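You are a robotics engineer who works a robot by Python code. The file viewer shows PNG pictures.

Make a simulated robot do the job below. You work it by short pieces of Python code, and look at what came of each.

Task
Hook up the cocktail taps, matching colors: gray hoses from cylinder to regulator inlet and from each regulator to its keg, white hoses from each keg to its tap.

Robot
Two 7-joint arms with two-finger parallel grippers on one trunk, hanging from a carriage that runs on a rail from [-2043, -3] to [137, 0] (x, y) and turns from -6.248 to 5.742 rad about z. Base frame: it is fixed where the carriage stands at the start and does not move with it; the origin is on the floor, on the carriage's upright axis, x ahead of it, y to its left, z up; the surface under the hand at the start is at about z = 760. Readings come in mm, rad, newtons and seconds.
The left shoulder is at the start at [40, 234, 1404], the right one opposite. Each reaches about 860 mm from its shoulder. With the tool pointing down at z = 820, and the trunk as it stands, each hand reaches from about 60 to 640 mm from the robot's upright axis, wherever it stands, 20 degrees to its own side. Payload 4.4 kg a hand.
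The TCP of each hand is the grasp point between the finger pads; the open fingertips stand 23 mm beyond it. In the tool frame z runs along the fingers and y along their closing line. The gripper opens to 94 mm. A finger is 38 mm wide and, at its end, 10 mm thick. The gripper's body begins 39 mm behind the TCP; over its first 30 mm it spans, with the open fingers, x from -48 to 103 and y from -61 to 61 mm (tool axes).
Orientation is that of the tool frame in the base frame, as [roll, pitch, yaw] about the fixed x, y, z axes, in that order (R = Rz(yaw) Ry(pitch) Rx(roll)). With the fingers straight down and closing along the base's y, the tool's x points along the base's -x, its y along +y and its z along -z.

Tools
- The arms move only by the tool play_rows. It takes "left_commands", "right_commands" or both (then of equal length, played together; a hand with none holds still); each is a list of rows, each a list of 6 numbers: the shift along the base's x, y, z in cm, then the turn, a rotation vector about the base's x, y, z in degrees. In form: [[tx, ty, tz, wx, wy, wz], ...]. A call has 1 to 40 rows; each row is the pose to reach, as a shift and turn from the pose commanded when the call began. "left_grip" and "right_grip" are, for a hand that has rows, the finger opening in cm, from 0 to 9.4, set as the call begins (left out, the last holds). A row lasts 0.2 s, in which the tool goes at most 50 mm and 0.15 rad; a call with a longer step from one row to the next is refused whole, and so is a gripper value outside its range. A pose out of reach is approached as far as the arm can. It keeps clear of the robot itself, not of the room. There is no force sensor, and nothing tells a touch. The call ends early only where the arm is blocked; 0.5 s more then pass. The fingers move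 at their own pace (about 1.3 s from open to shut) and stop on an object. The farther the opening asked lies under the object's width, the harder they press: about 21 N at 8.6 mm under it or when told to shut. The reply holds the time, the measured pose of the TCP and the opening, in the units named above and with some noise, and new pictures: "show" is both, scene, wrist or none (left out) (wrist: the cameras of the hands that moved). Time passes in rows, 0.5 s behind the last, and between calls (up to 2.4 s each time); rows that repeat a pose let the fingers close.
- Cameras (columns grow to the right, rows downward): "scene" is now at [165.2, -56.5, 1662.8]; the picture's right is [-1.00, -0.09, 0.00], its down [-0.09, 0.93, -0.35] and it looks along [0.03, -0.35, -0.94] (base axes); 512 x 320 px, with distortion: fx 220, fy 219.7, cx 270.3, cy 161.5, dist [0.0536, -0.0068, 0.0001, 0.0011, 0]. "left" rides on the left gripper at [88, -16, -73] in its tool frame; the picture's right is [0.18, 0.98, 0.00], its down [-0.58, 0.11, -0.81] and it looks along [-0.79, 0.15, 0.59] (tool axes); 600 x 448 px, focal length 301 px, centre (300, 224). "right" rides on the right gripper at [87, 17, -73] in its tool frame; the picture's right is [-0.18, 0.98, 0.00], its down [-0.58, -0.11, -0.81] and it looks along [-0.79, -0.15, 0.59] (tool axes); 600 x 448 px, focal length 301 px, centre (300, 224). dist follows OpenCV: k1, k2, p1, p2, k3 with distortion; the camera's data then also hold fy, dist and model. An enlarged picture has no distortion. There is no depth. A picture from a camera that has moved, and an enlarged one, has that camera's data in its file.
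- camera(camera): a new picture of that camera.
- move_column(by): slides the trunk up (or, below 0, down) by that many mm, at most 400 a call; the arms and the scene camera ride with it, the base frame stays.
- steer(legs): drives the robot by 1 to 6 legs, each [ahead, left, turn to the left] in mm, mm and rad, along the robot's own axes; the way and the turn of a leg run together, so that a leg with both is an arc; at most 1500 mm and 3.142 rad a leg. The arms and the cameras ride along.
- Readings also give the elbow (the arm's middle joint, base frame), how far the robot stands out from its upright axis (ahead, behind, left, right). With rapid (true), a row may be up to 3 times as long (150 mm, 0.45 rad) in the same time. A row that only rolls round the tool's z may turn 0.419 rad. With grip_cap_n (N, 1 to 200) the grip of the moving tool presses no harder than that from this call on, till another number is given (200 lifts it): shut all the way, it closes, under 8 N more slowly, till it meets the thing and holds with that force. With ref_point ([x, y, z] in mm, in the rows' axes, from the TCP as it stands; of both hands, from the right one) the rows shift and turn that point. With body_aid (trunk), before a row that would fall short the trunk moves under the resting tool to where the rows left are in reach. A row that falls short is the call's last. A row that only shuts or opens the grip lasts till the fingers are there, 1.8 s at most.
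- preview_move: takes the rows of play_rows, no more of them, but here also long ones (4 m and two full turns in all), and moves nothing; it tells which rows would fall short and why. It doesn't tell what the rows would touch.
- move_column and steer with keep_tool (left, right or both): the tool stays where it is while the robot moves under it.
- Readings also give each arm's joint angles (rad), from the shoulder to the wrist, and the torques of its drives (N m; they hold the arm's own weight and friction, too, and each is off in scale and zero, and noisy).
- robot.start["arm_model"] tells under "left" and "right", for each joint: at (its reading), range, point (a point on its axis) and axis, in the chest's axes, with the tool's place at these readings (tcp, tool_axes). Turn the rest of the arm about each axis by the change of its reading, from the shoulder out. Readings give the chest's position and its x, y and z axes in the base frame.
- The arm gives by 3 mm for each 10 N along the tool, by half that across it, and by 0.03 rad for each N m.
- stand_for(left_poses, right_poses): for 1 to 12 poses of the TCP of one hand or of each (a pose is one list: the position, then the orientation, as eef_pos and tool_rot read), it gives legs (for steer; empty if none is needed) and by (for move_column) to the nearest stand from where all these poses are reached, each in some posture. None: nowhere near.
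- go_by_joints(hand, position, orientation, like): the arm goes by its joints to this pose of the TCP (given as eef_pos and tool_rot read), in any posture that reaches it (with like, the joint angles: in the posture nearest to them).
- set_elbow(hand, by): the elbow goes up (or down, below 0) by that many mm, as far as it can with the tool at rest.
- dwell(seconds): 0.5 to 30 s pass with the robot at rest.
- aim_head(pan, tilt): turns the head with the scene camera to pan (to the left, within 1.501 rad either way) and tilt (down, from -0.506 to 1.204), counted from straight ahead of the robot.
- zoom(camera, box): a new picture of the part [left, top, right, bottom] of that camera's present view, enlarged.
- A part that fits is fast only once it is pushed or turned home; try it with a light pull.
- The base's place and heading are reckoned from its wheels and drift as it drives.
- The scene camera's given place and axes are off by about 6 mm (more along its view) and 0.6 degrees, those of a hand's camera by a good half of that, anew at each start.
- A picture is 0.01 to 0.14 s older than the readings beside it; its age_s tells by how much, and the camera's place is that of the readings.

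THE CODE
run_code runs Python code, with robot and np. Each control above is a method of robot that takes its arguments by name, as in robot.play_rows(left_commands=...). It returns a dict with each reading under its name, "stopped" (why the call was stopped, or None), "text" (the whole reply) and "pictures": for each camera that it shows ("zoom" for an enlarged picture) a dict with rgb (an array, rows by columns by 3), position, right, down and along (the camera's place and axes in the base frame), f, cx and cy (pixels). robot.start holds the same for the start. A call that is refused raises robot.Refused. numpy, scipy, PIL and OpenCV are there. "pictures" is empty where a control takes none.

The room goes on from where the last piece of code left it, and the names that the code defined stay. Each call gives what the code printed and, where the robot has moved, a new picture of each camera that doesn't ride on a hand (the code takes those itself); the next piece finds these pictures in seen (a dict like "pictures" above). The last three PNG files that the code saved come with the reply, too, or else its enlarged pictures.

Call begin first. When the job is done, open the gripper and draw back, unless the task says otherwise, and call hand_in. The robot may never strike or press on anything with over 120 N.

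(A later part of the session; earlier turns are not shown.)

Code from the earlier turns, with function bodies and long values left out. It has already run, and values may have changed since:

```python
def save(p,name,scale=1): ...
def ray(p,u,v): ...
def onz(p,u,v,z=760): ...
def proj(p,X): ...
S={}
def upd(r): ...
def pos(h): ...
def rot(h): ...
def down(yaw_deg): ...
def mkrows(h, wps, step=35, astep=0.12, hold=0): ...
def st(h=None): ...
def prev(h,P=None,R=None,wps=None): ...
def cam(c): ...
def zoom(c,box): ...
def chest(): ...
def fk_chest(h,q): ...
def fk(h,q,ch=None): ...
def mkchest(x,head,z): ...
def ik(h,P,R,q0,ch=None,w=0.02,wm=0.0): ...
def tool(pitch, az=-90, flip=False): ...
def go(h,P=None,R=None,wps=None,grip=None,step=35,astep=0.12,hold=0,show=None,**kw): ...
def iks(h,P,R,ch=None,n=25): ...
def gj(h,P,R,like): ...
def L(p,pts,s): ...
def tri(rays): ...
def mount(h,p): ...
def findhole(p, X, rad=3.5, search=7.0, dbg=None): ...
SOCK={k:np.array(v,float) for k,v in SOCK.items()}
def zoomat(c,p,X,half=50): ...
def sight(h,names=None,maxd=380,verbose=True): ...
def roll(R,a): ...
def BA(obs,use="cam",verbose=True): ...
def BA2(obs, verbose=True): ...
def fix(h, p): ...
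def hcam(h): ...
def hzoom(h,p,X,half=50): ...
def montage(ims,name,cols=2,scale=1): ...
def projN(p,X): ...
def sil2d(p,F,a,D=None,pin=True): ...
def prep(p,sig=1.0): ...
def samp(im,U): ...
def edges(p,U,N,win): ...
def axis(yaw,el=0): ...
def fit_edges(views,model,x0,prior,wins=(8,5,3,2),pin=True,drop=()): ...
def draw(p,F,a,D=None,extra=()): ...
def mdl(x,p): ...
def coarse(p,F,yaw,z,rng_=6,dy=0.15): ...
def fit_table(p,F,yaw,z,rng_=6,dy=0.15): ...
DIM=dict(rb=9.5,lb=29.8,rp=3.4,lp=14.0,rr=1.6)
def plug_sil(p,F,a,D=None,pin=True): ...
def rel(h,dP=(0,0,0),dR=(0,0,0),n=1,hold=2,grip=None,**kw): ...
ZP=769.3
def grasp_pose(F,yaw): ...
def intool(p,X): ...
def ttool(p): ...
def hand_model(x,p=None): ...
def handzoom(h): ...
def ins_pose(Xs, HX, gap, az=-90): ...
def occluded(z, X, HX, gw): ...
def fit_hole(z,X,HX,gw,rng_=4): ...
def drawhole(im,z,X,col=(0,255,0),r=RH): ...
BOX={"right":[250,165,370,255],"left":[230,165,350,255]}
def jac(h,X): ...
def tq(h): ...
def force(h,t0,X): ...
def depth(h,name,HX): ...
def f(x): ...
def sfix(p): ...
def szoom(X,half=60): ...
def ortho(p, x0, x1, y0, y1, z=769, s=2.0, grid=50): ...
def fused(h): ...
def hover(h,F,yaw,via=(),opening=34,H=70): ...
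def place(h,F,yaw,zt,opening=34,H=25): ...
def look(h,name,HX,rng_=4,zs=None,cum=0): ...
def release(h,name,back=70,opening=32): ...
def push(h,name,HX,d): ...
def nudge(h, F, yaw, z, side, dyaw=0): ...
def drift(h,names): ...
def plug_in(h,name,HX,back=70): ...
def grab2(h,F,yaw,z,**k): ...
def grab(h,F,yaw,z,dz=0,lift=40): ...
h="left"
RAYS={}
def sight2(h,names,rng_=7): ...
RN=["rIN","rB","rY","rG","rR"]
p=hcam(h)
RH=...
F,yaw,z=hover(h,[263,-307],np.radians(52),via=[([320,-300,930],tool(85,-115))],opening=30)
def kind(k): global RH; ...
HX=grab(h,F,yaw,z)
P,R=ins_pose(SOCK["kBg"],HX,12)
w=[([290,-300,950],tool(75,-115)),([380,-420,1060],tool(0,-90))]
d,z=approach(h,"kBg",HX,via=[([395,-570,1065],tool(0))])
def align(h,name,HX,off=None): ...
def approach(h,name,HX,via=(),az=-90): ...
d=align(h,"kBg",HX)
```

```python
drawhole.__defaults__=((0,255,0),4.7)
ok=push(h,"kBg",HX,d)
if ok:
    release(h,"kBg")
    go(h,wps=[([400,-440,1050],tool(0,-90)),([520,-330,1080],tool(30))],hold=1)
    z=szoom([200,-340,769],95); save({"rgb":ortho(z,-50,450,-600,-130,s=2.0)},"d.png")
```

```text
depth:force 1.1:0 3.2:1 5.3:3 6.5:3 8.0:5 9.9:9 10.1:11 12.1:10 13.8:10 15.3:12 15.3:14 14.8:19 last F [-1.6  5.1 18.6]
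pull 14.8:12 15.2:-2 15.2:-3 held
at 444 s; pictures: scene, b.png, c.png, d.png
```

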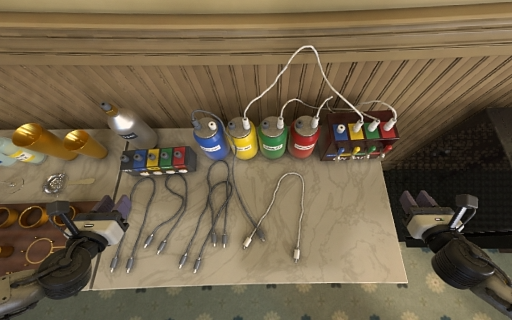

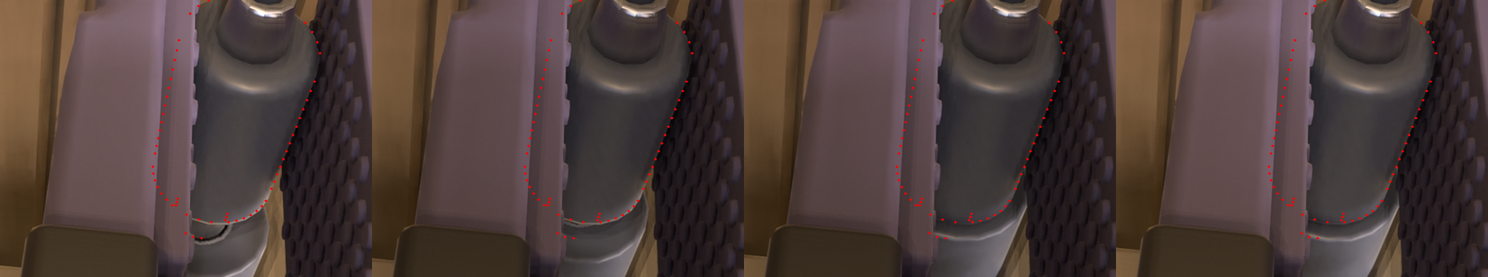

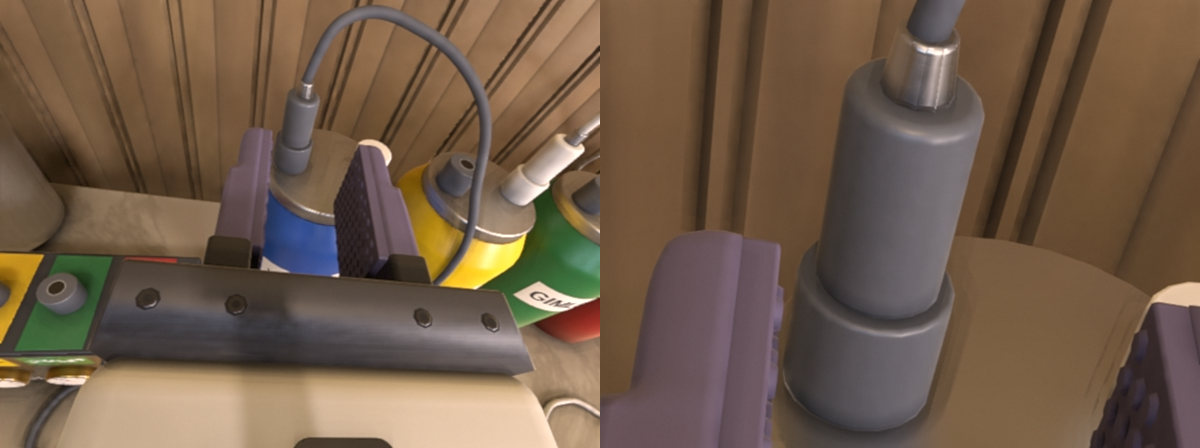

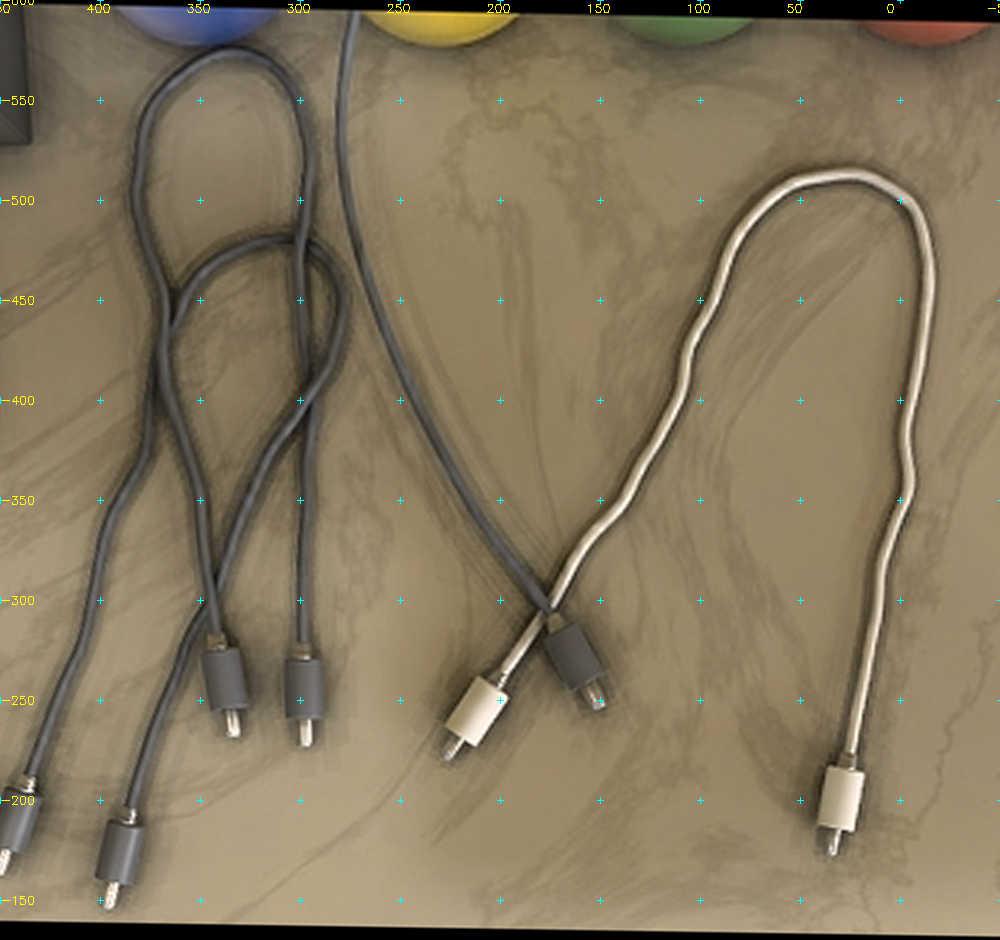

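```python
F,yaw,z=hover(h,[156,-258],np.radians(120),via=[([260,-280,950],tool(75,-70))],opening=28); st(h)
HX=grab(h,F,yaw,z,dz=4.8,lift=25)
assert S[h+"_grip_width"]>15
place(h,[212,-352],np.radians(112),790.5)
F,yaw,z=hover(h,[212,-352],np.radians(112),opening=32,H=50)
```

```text
plug [ 156.  -257.6  769.3] yaw 119.5 e 0.58 in tool [-24.6   1.1  41.7] | free [ 155.19 -256.42  767.72    2.08    0.01]
left [ 169.2 -278.8  811. ] [-179.8    0.   -60.4] grip 27.5 q [0.424, 0.389, -1.457, 1.639, 0.482, -1.332, -1.286] elbow [466.0, -190.7, 1077.7]
down: tcp z 790.2 F [0.7 0.3 4.7] expected in tool [-24.8  -0.2  20.8]
in hand [-25.163   0.048  21.298   0.004] 0.28 lifted [-25.348   0.067  21.324   0.008] 0.17 grip 17.4
plug [ 214.  -336.6  769.3] yaw 119.6 e 0.15 in tool [-27.2  -5.   39.1] | free [ 213.6  -335.79  771.45    2.09    0.14]
at 461 s; pictures: scene, b.png, a.png
```

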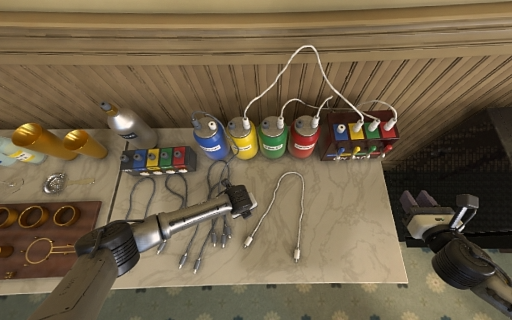

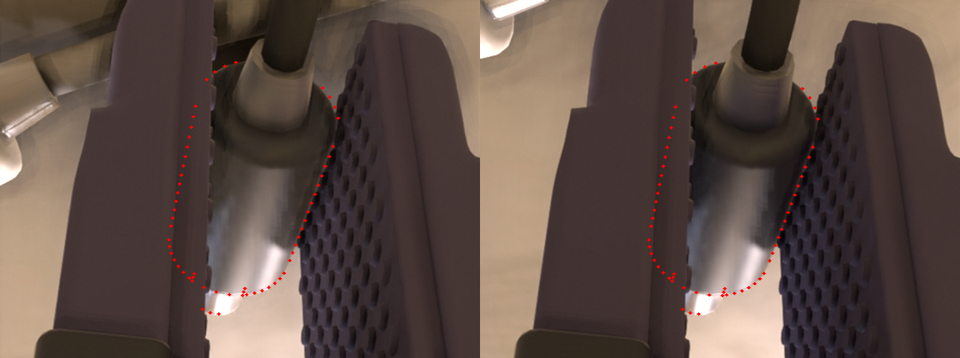

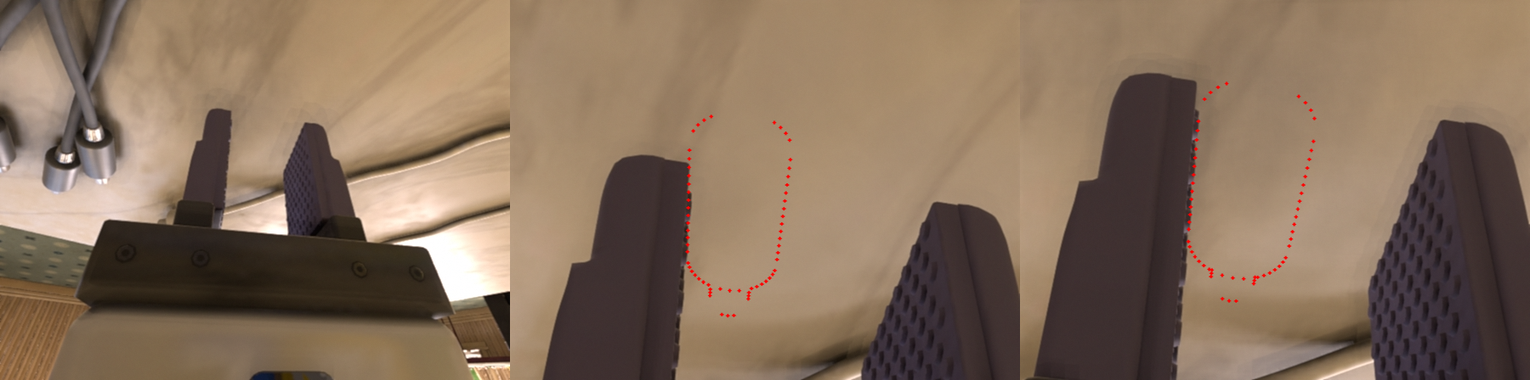

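```python
z=szoom([220,-400,800],70); save(z,"a.png",2)
rel(h,[0,30,60],n=3,hold=2); save(cam(h),"b.png",1.4)
```

```text
at 462 s; pictures: scene, a.png, b.png
```

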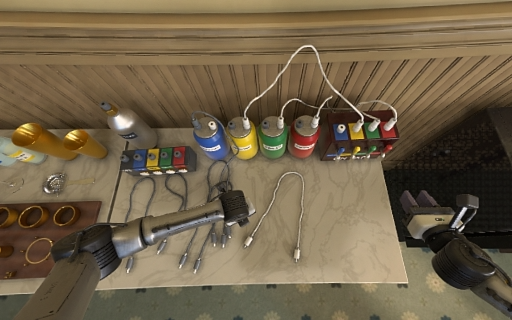

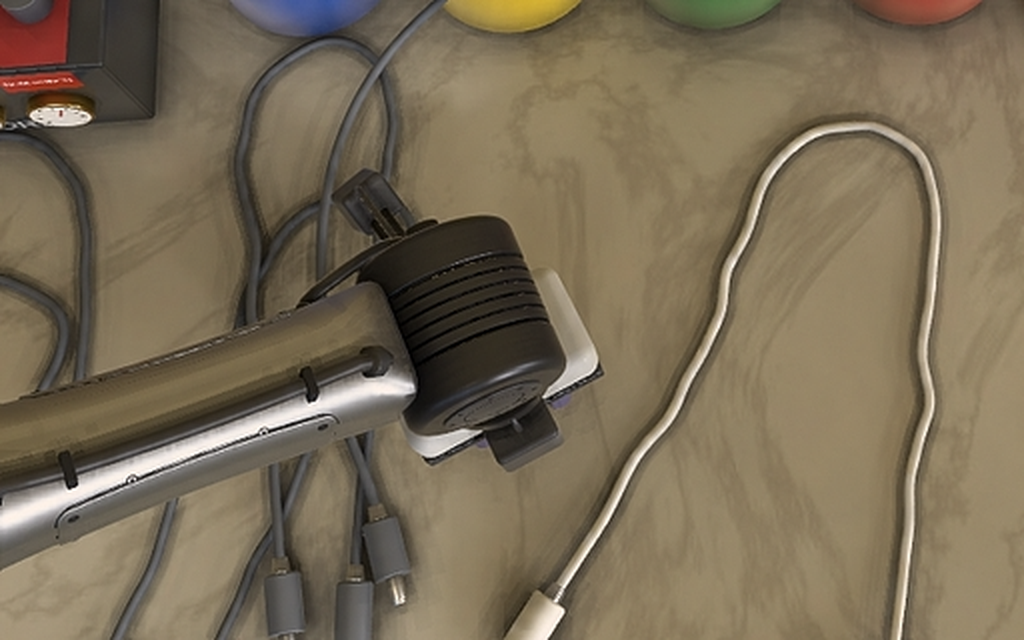

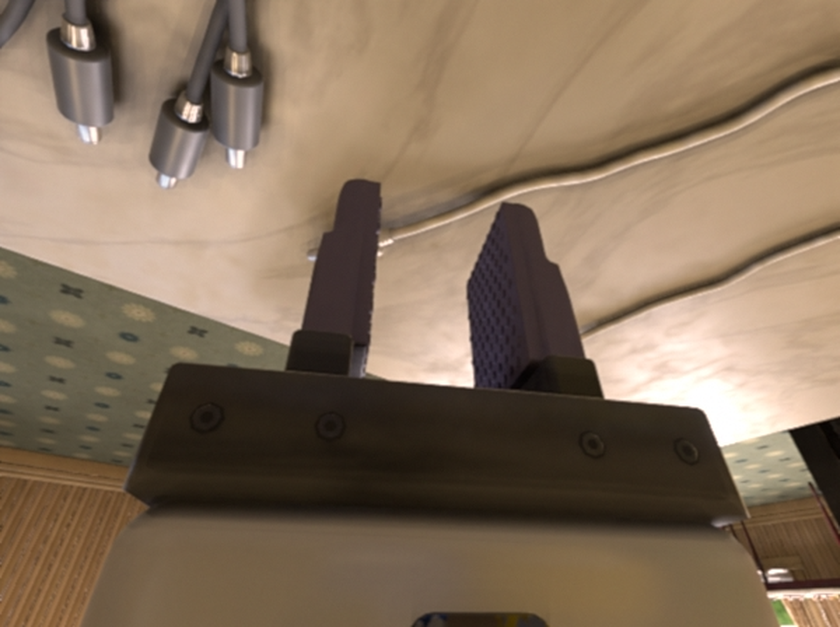

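```python
go(h,[290,-260,900],tool(45),hold=3); p=hcam(h); z=hzoom(h,p,[295,-290,769],120); save({"rgb":ortho(z,230,380,-370,-220,s=6.0,grid=10)},"a.png"); save(p,"b.png")
```

```text
at 465 s; pictures: scene, a.png, b.png
```

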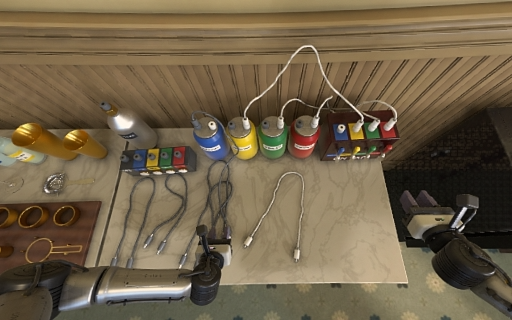

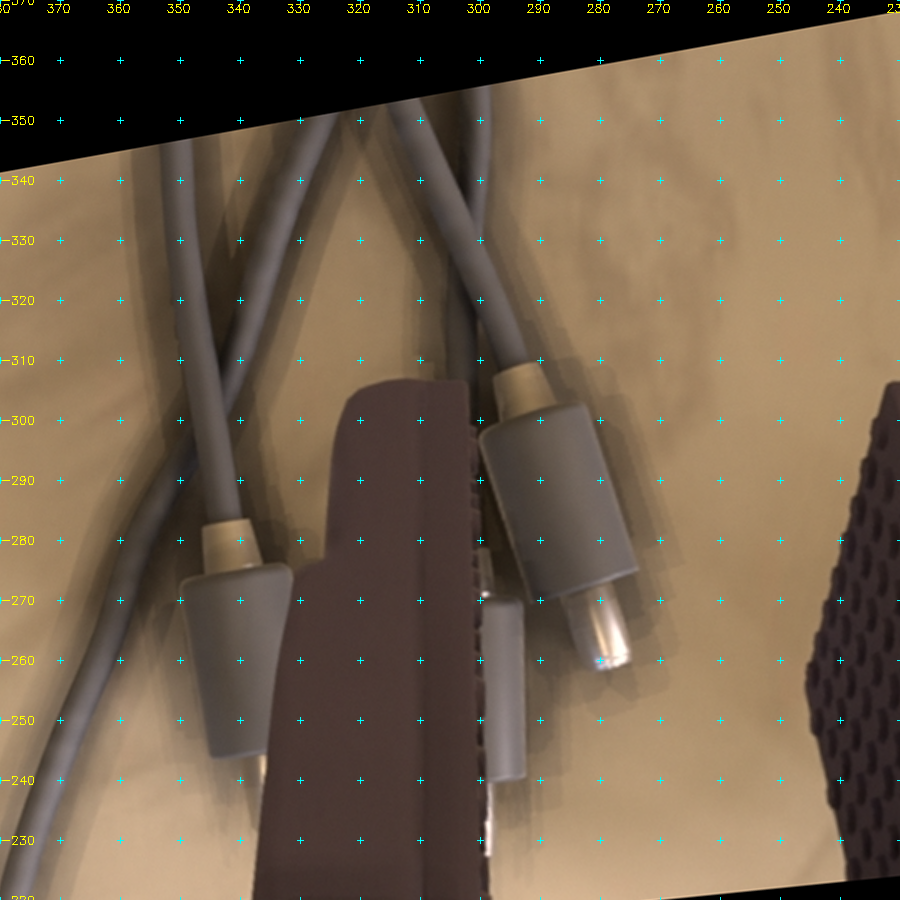

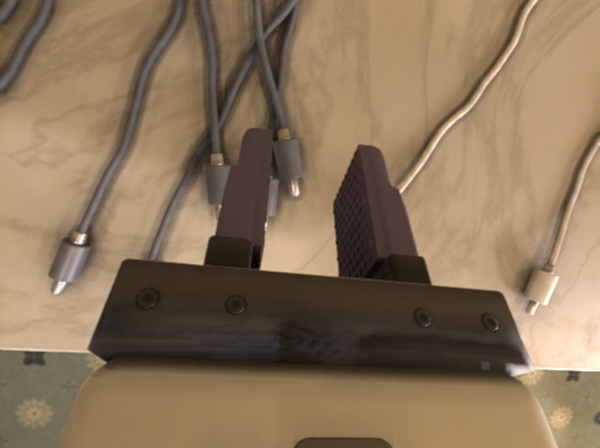

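```python
GX=32.0
F,yaw,z=hover(h,[282.5,-272.5],np.radians(106),opening=26,H=55); st(h)
```

```text
plug [ 283.5 -272.4  769.3] yaw 108.9 e 0.64 in tool [-31.   -0.5  39.6] | free [ 282.8  -270.76  768.53    1.88    0.09]
left [ 292.7 -301.6  809. ] [-179.8   -0.1  -70.8] grip 26.3 q [0.541, 0.665, -1.569, 1.71, 0.606, -1.133, -1.517] elbow [559.5, -207.0, 1134.7]
at 468 s; pictures: scene, a.png
```

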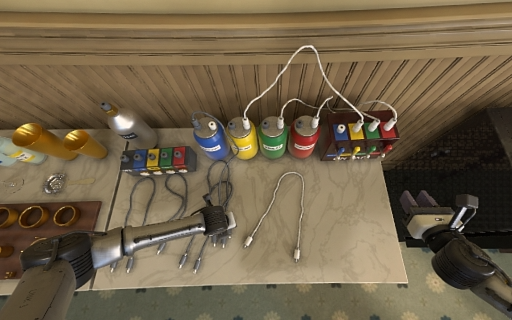

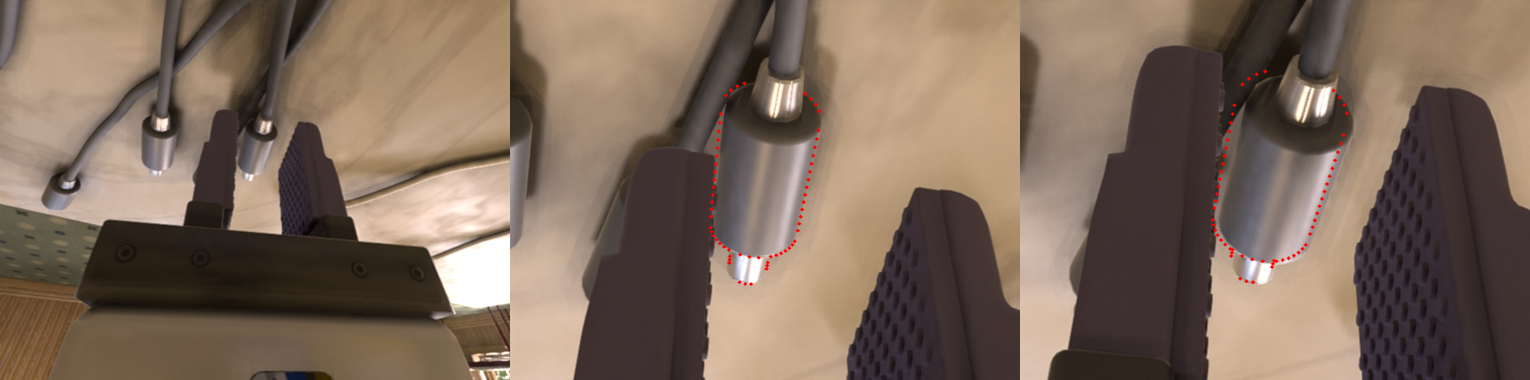

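```python
HX=grab(h,np.array([282.5,-272.3,ZP]),np.radians(107),z,dz=5.0,lift=25); save(cam(h),"c.png")
```

```text
down: tcp z 789.5 F [ 0.1 -0.5  2.7] expected in tool [-32.8   1.5  20.3]
in hand [-33.874  -0.022  21.146   0.003] 0.12 lifted [-34.211  -0.033  21.172   0.006] 0.25 grip 17.9
at 473 s; pictures: scene, b.png, c.png
```

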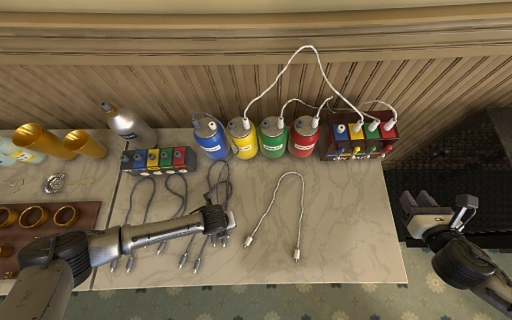

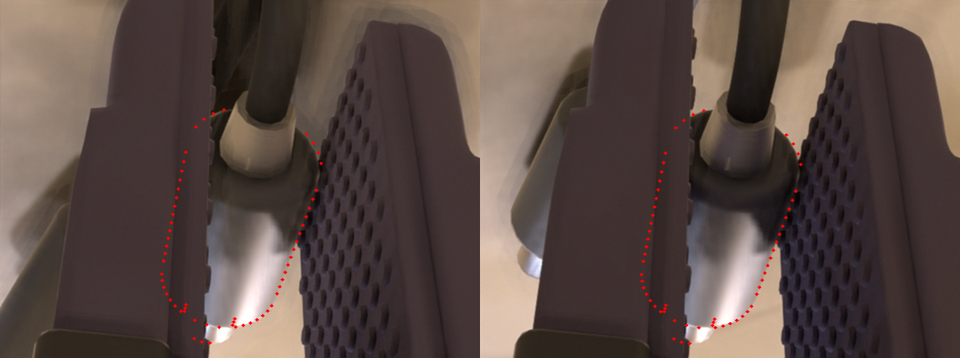

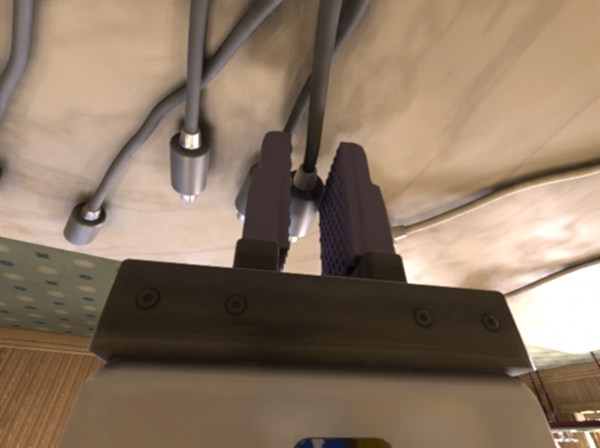

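```python
GX=24.0
def regrip(h,F,yaw,HX,lift=40):
    a=axis(yaw); R=tool(90,np.degrees(yaw)+180); P=np.array([F[0],F[1],ZP])+a*HX[0]+[0,0,HX[2]+0.3]
    go(h,wps=[(P+[0,0,25],R),(P+[0,0,5],R)],step=20,hold=2); Pf,_=fused(h); rel(h,[0,0,-5*0.5+(P[2]-Pf[2])*0.5],hold=2)
    rel(h,hold=0,grip=24); rel(h,hold=1)
    rel(h,a*(-HX[0]-GX-0.7)+[0,0,15.5-HX[2]-0.3],n=3,hold=2); p=hcam(h); ez=p["tP"][2]-ZP; zo=handzoom(h)
    rel(h,hold=0,grip=0); rel(h,hold=1); ez=(ez+hcam(h)["tP"][2]-ZP+15.5)/3+0.3
    z=handzoom(h); t=ttool(z); xx0,e=fit_edges([t],hand_model,[-GX-1,0.05,ez,0],[3,0.4,0.3,0.006],wins=(14,10,6,4,3,2),pin=False); im0=draw(t,*hand_model(xx0))
    rel(h,[0,0,lift],n=3,hold=2); z=handzoom(h); t=ttool(z)
    xx,e1=fit_edges([t],hand_model,xx0,[0.3,0.2,0.2,0.004],wins=(5,3,2),pin=False)
    print("ez %.1f"%ez,"in hand",xx0.round(3),"%.2f"%e,"lifted",xx.round(3),"%.2f"%e1,"grip",S[h+"_grip_width"])
    xx=(xx+xx0)/2; montage([zo,im0,draw(t,*hand_model(xx))],"b.png",3,0.8)
    return xx
HX=regrip(h,[252,-272],np.radians(106),HX)
```

```text
ez 14.7 in hand [-26.988  -0.116  14.943  -0.001] 0.07 lifted [-27.401  -0.083  15.271   0.002] 0.14 grip 17.4
at 479 s; pictures: scene, b.png
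```

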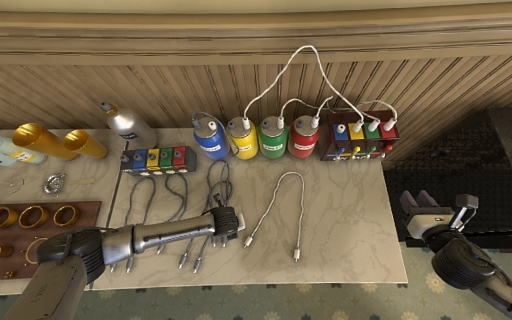

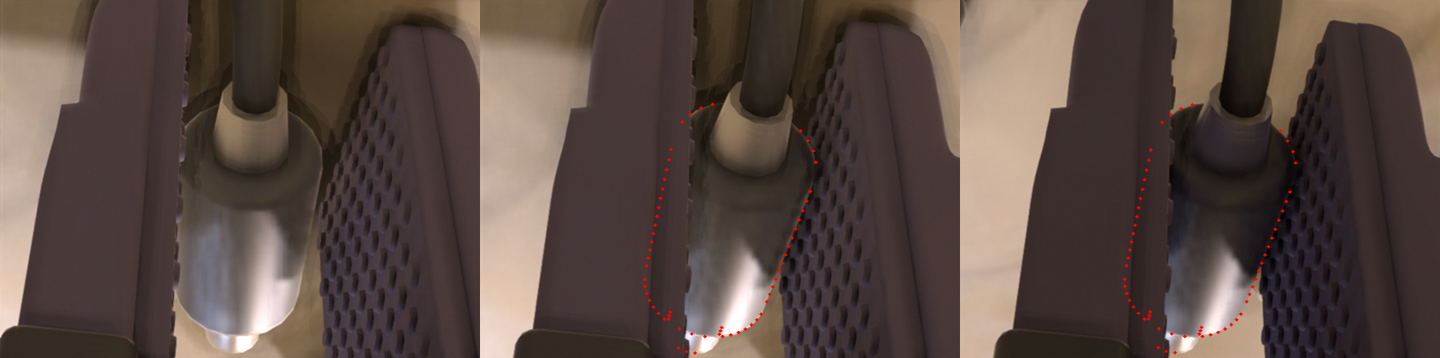

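```python
w=[([300,-320,960],tool(75,-80)),([420,-430,1180],tool(10,-90)),([520,-600,1330],tool(0,-90))]
w2=[([570,-660,1280],tool(0)),([560,-665,1100],tool(0))]
P,R=ins_pose(SOCK["rB"],HX,12)
prev(h,wps=w+w2+[([600,-580,1020],R),(P-[0,0,38],R)])
go(h,wps=w,step=30,hold=1); go(h,wps=w2,step=22,hold=3); st(h)
save(szoom([480,-640,950],90),"a.png",2); save(cam(h),"c.png")
```

```text
every row is in reach
left [ 562.6 -663.1 1100. ] [ 91.2 -89.8  -1.3] grip 17.4 q [0.719, 0.949, -1.129, 1.335, -1.169, -0.517, -0.73] elbow [638.5, -211.8, 1231.5]
at 488 s; pictures: scene, a.png, c.png
```

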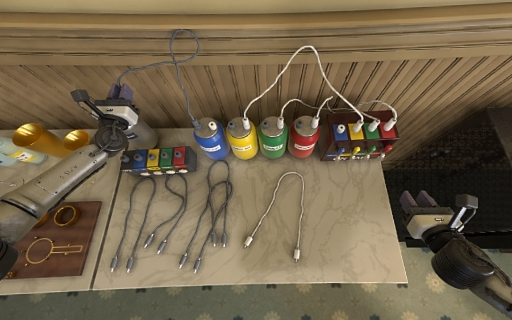

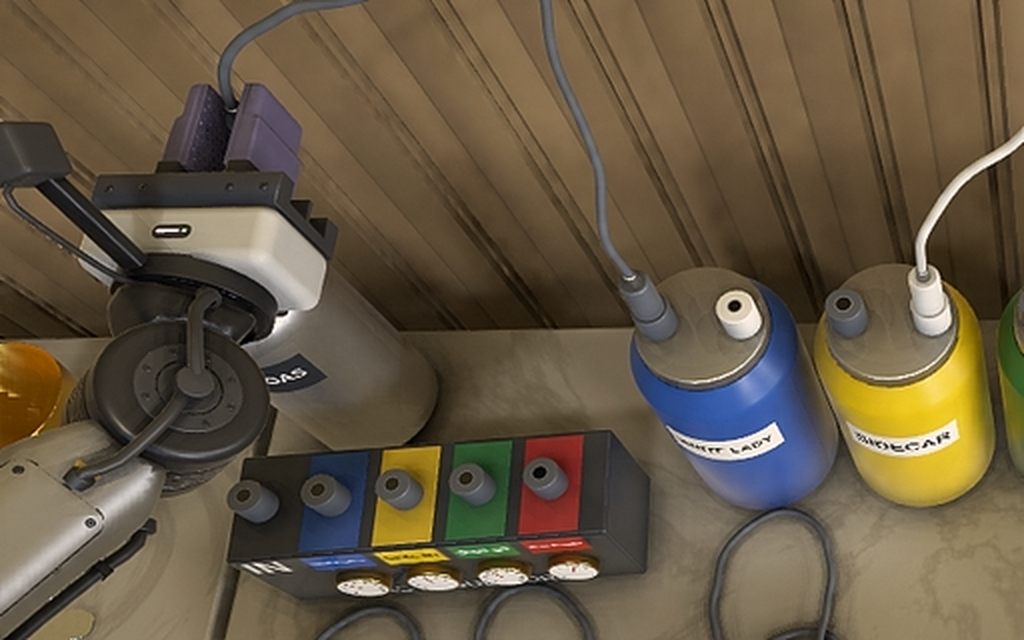

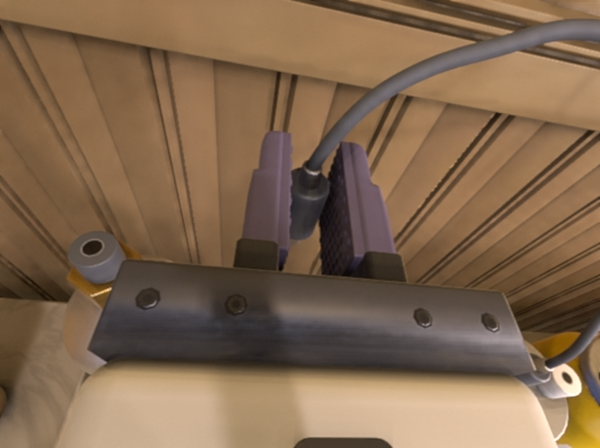

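```python
d,z=approach(h,"rB",HX,via=[([570,-600,1060],tool(0)),([625,-545,990],tool(0))]); st(h)
save(szoom([480,-640,1000],110),"a.png",1.6)
```

```text
rB hole-map [-0.5 -0.9  0. ] score 0.30 vis 0.56 hole-tip [ -6.13  -1.26 -12.79] axis [ 0.005 -0.002 -1.   ]
left [ 634.4 -542.2  924.1] [-81.6 -89.7 171.5] grip 17.4 q [0.475, 0.887, -1.286, 0.967, -1.689, -0.866, -0.089] elbow [622.4, -169.8, 1175.2]
at 491 s; pictures: scene, d.png, a.png
```

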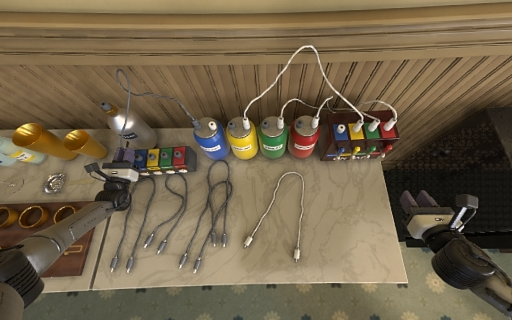

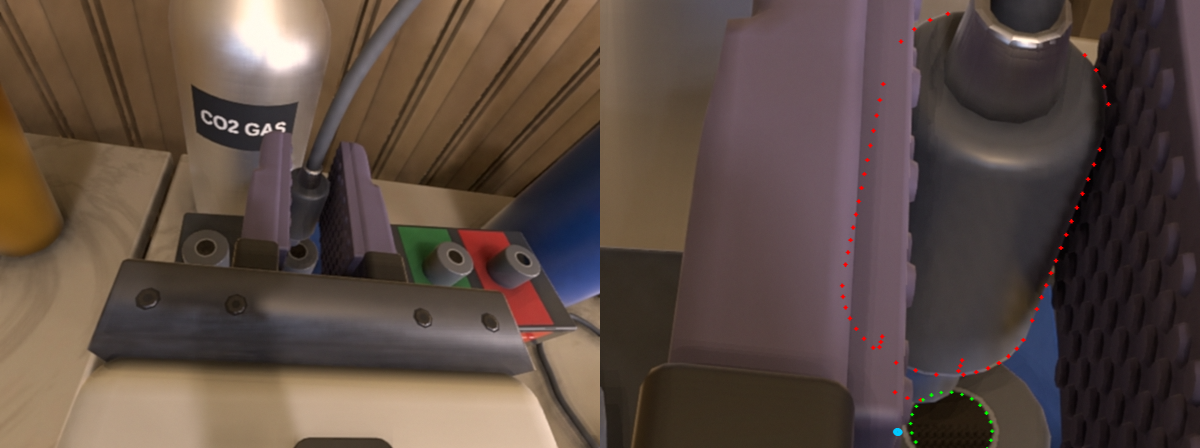

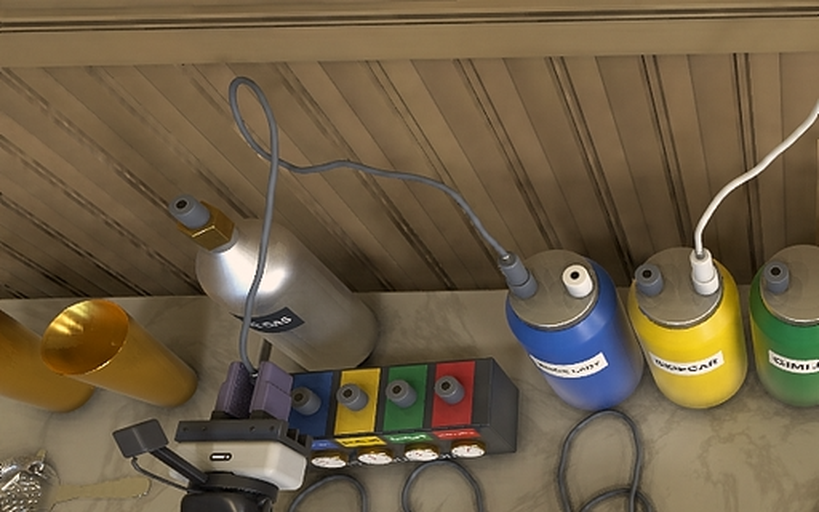

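```python
BOX["left"]=[228,175,348,265]
ok=plug_in(h,"rB",HX)
```

```text
rB hole-map [-0.55 -0.8   0.  ] score 0.45 vis 0.58 hole-tip [ -6.18  -1.16 -12.79] axis [ 0.005 -0.002 -1.   ]
rB hole-map [-0.7  0.5  0. ] score 0.44 vis 0.54 hole-tip [-4.91  2.16 -7.48] axis [-0.004 -0.    -1.   ]
rB hole-map [ 0.1 -0.1  0. ] score 0.43 vis 0.35 hole-tip [-2.39  0.55 -5.87] axis [-0.002 -0.001 -1.   ]
rB hole-map [-0.45 -1.    0.  ] score 0.19 vis 0.19 hole-tip [ 0.17 -0.85 -4.57] axis [-0.003 -0.001 -1.   ]
depth:force 1.2:1 2.3:1 5.0:3 7.8:4 9.3:6 10.0:9 12.6:9 13.5:9 14.2:9 15.0:14 14.9:18 last F [-4.6  2.7 17.5]
pull 15.0:6 14.3:-4 held
at 505 s; pictures: scene, a.png, b.png, c.png
```

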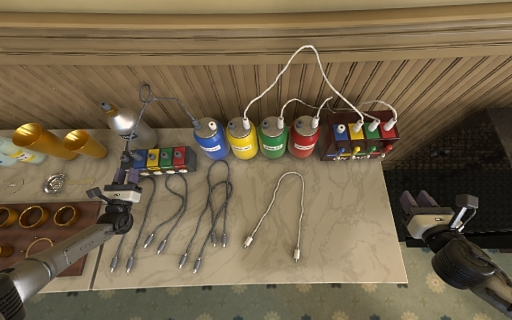

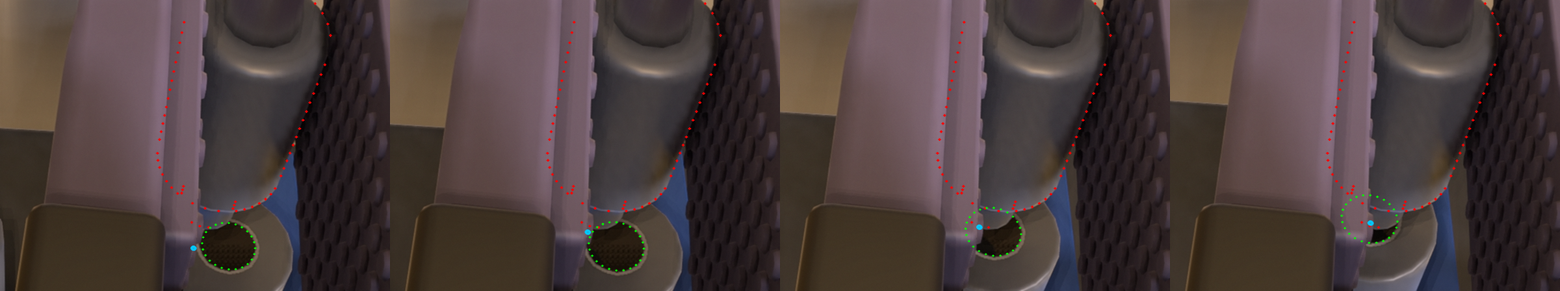

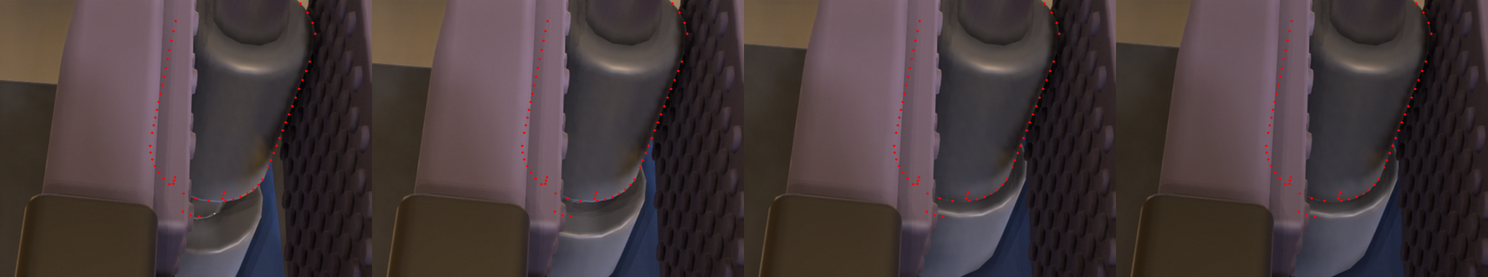

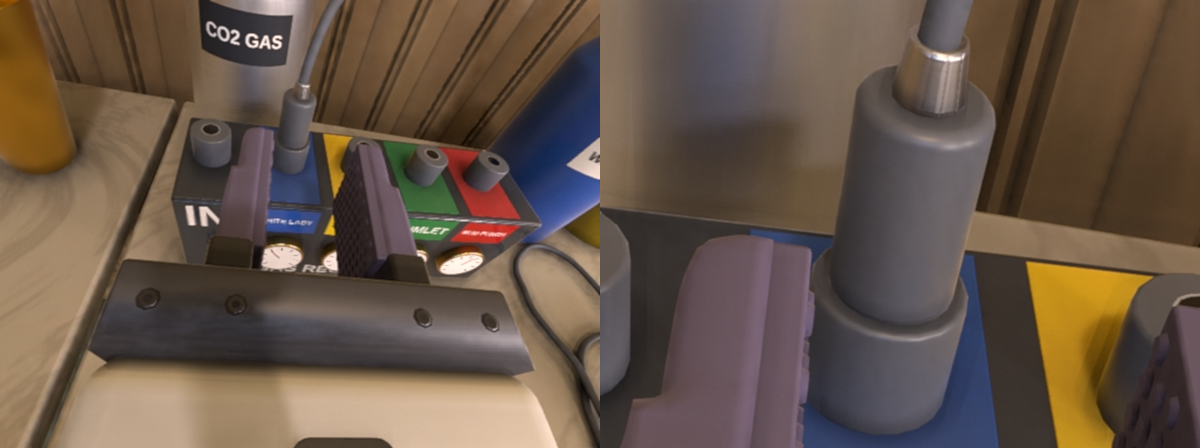

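```python
kind("white"); drawhole.__defaults__=((0,255,0),RH)
go(h,wps=[([600,-400,980],tool(10)),([450,-330,1000],tool(45,-100))])
F,yaw,z=hover(h,[218,-232],np.radians(56),via=[([260,-260,930],tool(85,-115))],opening=34)
assert abs(intool(z,F)[1])<2.5
HX=grab(h,F,yaw,z)
```

```text
plug [ 217.6 -233.7  769.3] yaw 56.3 e 0.11 in tool [-25.6   1.6  41.5] | free [ 217.41 -234.2   769.71    0.99   -0.01]
down: tcp z 784.3 F [-0.1 -0.2  0.4] expected in tool [-23.8  -1.1  14.9]
in hand [-24.331  -0.023  15.378  -0.009] 0.36 lifted [-24.594  -0.019  15.495  -0.009] 0.26 grip 17.7
at 516 s; pictures: scene, a.png, b.png
```

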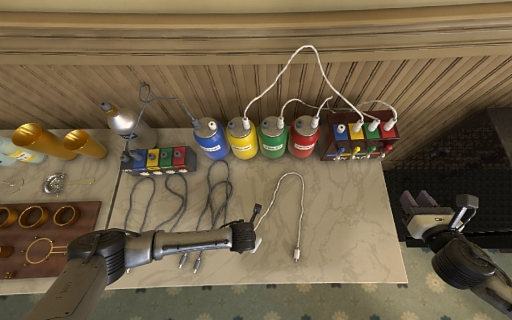

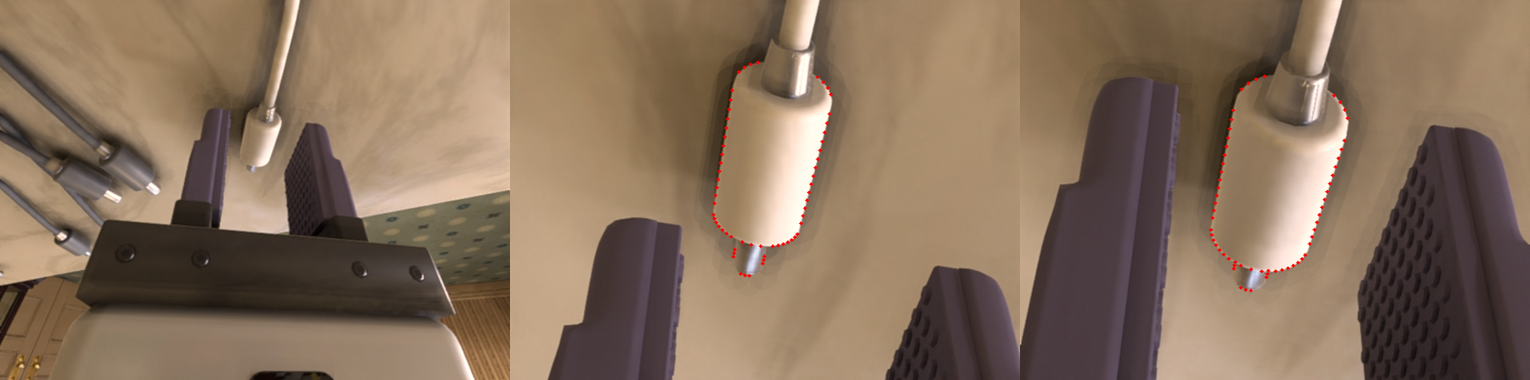

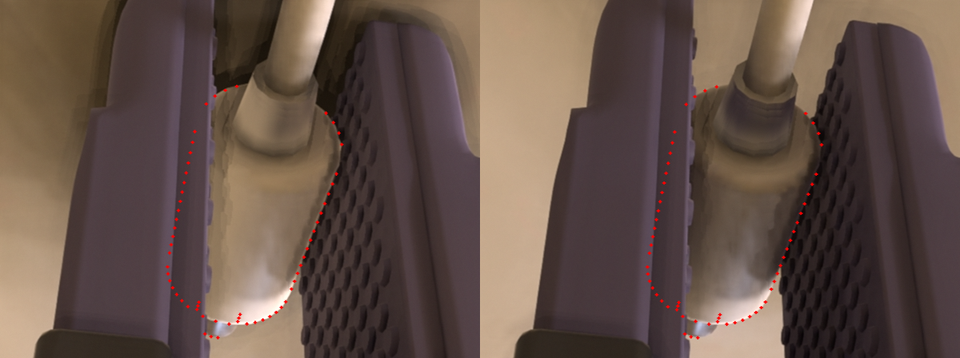

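```python
HX[3]=-0.003
go(h,wps=[([240,-280,950],tool(75,-115)),([320,-420,1060],tool(0,-90))],step=30,hold=1)
d,z=approach(h,"kBw",HX,via=[([330,-560,1065],tool(0))]); st(h)
```

```text
kBw hole-map [ 0.55 -0.3   0.  ] score 0.48 vis 0.42 hole-tip [ -2.94  -1.59 -13.02] axis [-0.002  0.003 -1.   ]
left [ 329.2 -618.6 1021.6] [ 77.9 -90.   12. ] grip 17.7 q [0.646, 0.613, -1.276, 1.464, -0.993, -0.92, -1.136] elbow [544.3, -246.0, 1150.9]
at 523 s; pictures: scene, d.png
```

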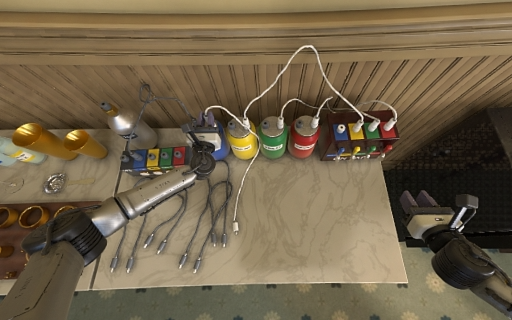

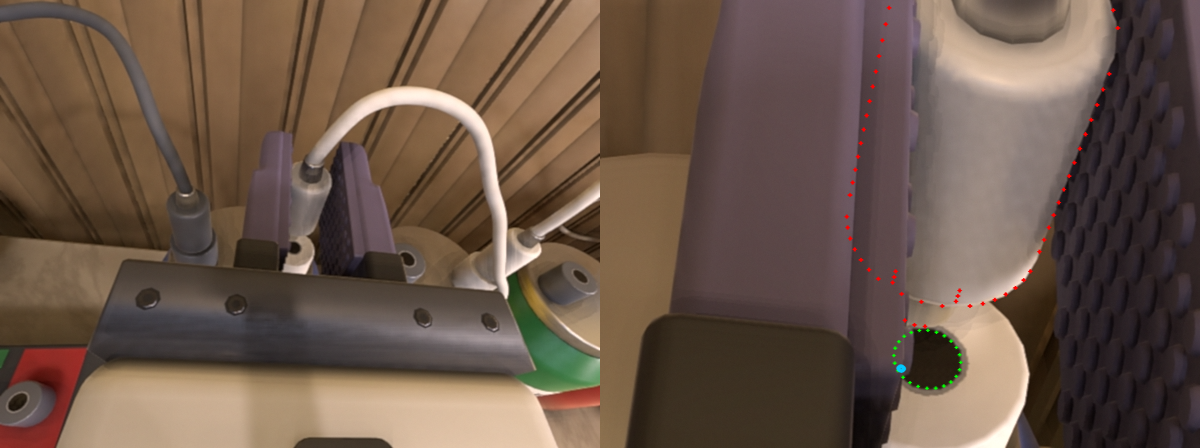

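```python
ok=plug_in(h,"kBw",HX)
if ok:
    go(h,wps=[([360,-440,1050],tool(0,-90)),([540,-330,1080],tool(30))],hold=1)
    z=szoom([250,-340,769],95); save({"rgb":ortho(z,0,500,-600,-130,s=2.0)},"d.png")
```

```text
kBw hole-map [ 0.4  -0.05  0.  ] score 0.48 vis 0.42 hole-tip [ -3.21  -1.33 -13.08] axis [-0.002  0.003 -1.   ]
kBw hole-map [ 0.7  -0.35  0.  ] score 0.48 vis 0.62 hole-tip [-5.56  0.84 -8.54] axis [-0.001  0.001 -1.   ]
kBw hole-map [ 0.95 -0.55  0.  ] score 0.48 vis 0.46 hole-tip [-3.55  0.03 -6.2 ] axis [-0.004  0.001 -1.   ]
kBw hole-map [ 0.7 -0.9  0. ] score 0.44 vis 0.17 hole-tip [ 0.6   0.28 -4.58] axis [-0.001  0.002 -1.   ]
depth:force 1.0:0 3.2:1 4.5:3 6.5:4 8.9:5 9.9:10 11.0:12 12.2:9 14.0:10 14.0:12 14.2:17 last F [-1.   3.8 16.5]
pull 14.3:6 14.3:1 13.8:-2 13.7:-8 held
at 542 s; pictures: scene, b.png, c.png, d.png
```

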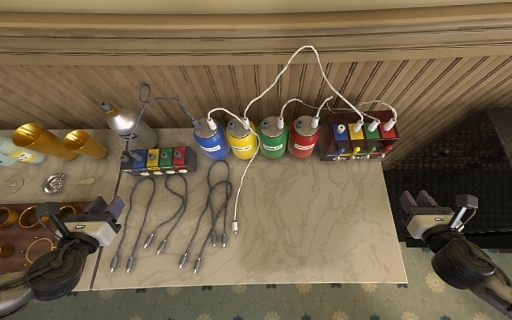

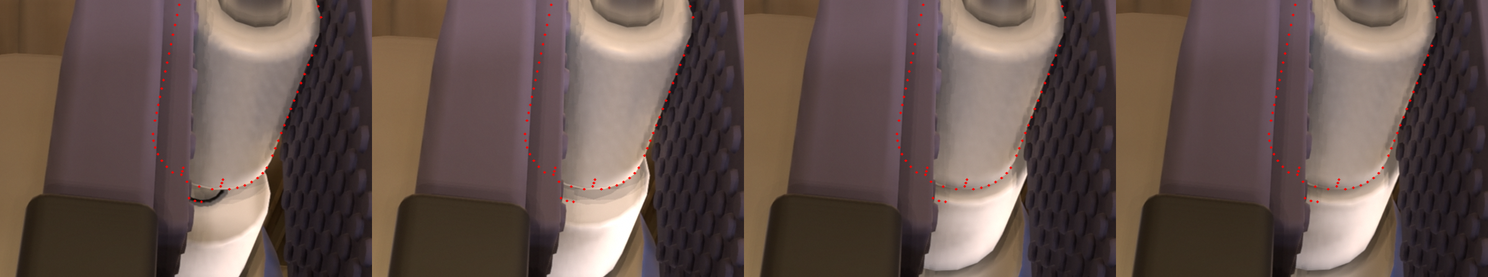

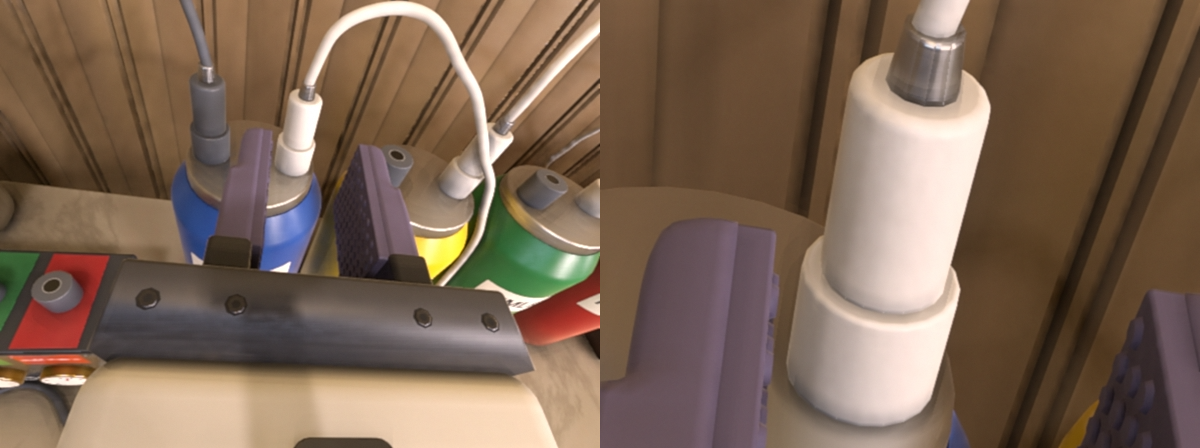

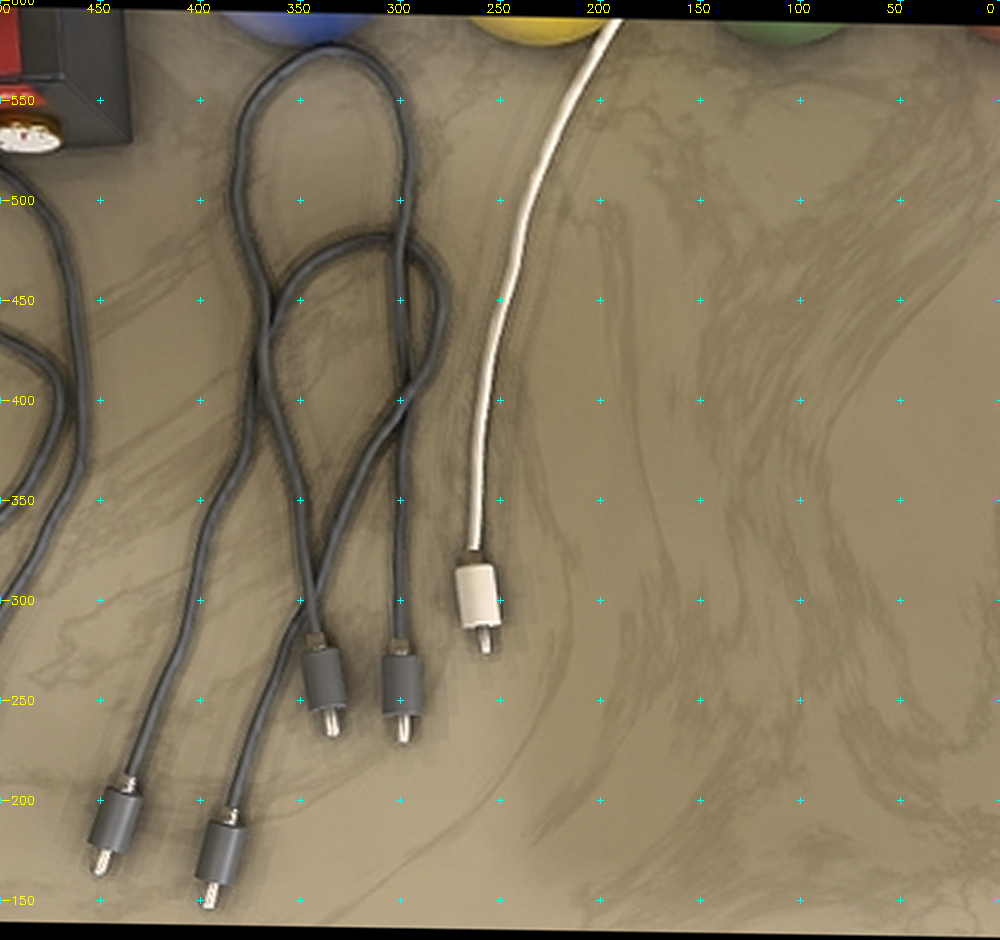

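```python
go("left",[640,-300,1120],tool(30),hold=0); st("left")
h="right"
P,R=grasp_pose(np.array([259,-288,ZP]),np.radians(96))
via=[([50,-330,1020],tool(50,-80)),([230,-310,920],tool(85,-84))]
_=prev(h,wps=via+[(P,R)])
```

```text
left [ 642.9 -298.9 1117.8] [-179.8  -60.   -90. ] grip 32.8 q [0.342, 1.888, -1.44, 2.224, -1.054, -0.681, -0.569] elbow [721.1, -20.7, 1481.7]
every row is in reach
at 543 s; pictures: scene
```

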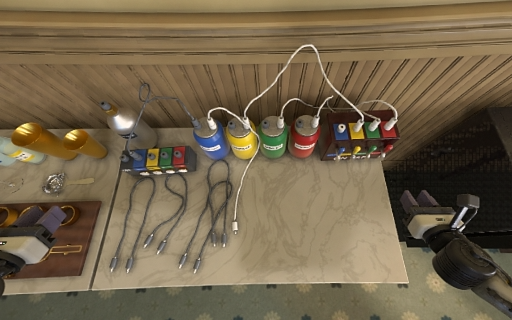

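```python
F,yaw,z=hover(h,[259,-288],np.radians(96),via=via,opening=32); st(h)
assert abs(intool(z,F)[1])<2.5
HX=grab(h,F,yaw,z)
```

```text
plug [ 259.4 -285.3  769.3] yaw 97.6 e 0.01 in tool [-25.2  -0.1  39.8] | free [ 259.44 -285.19  769.22    1.7    -0.  ]
right [ 263.4 -310.2  808.8] [179.9   0.1 -82.5] grip 32.7 q [0.417, -0.162, -1.33, 1.066, 0.377, -1.342, -2.058] elbow [-23.9, -191.9, 1074.6]
down: tcp z 782.4 F [0.  1.  0.3] expected in tool [-23.8  -0.8  13.2]
in hand [-22.726   0.075  15.041   0.002] 0.13 lifted [-22.854   0.08   15.197   0.005] 0.16 grip 17.5
at 555 s; pictures: scene, a.png, b.png
```

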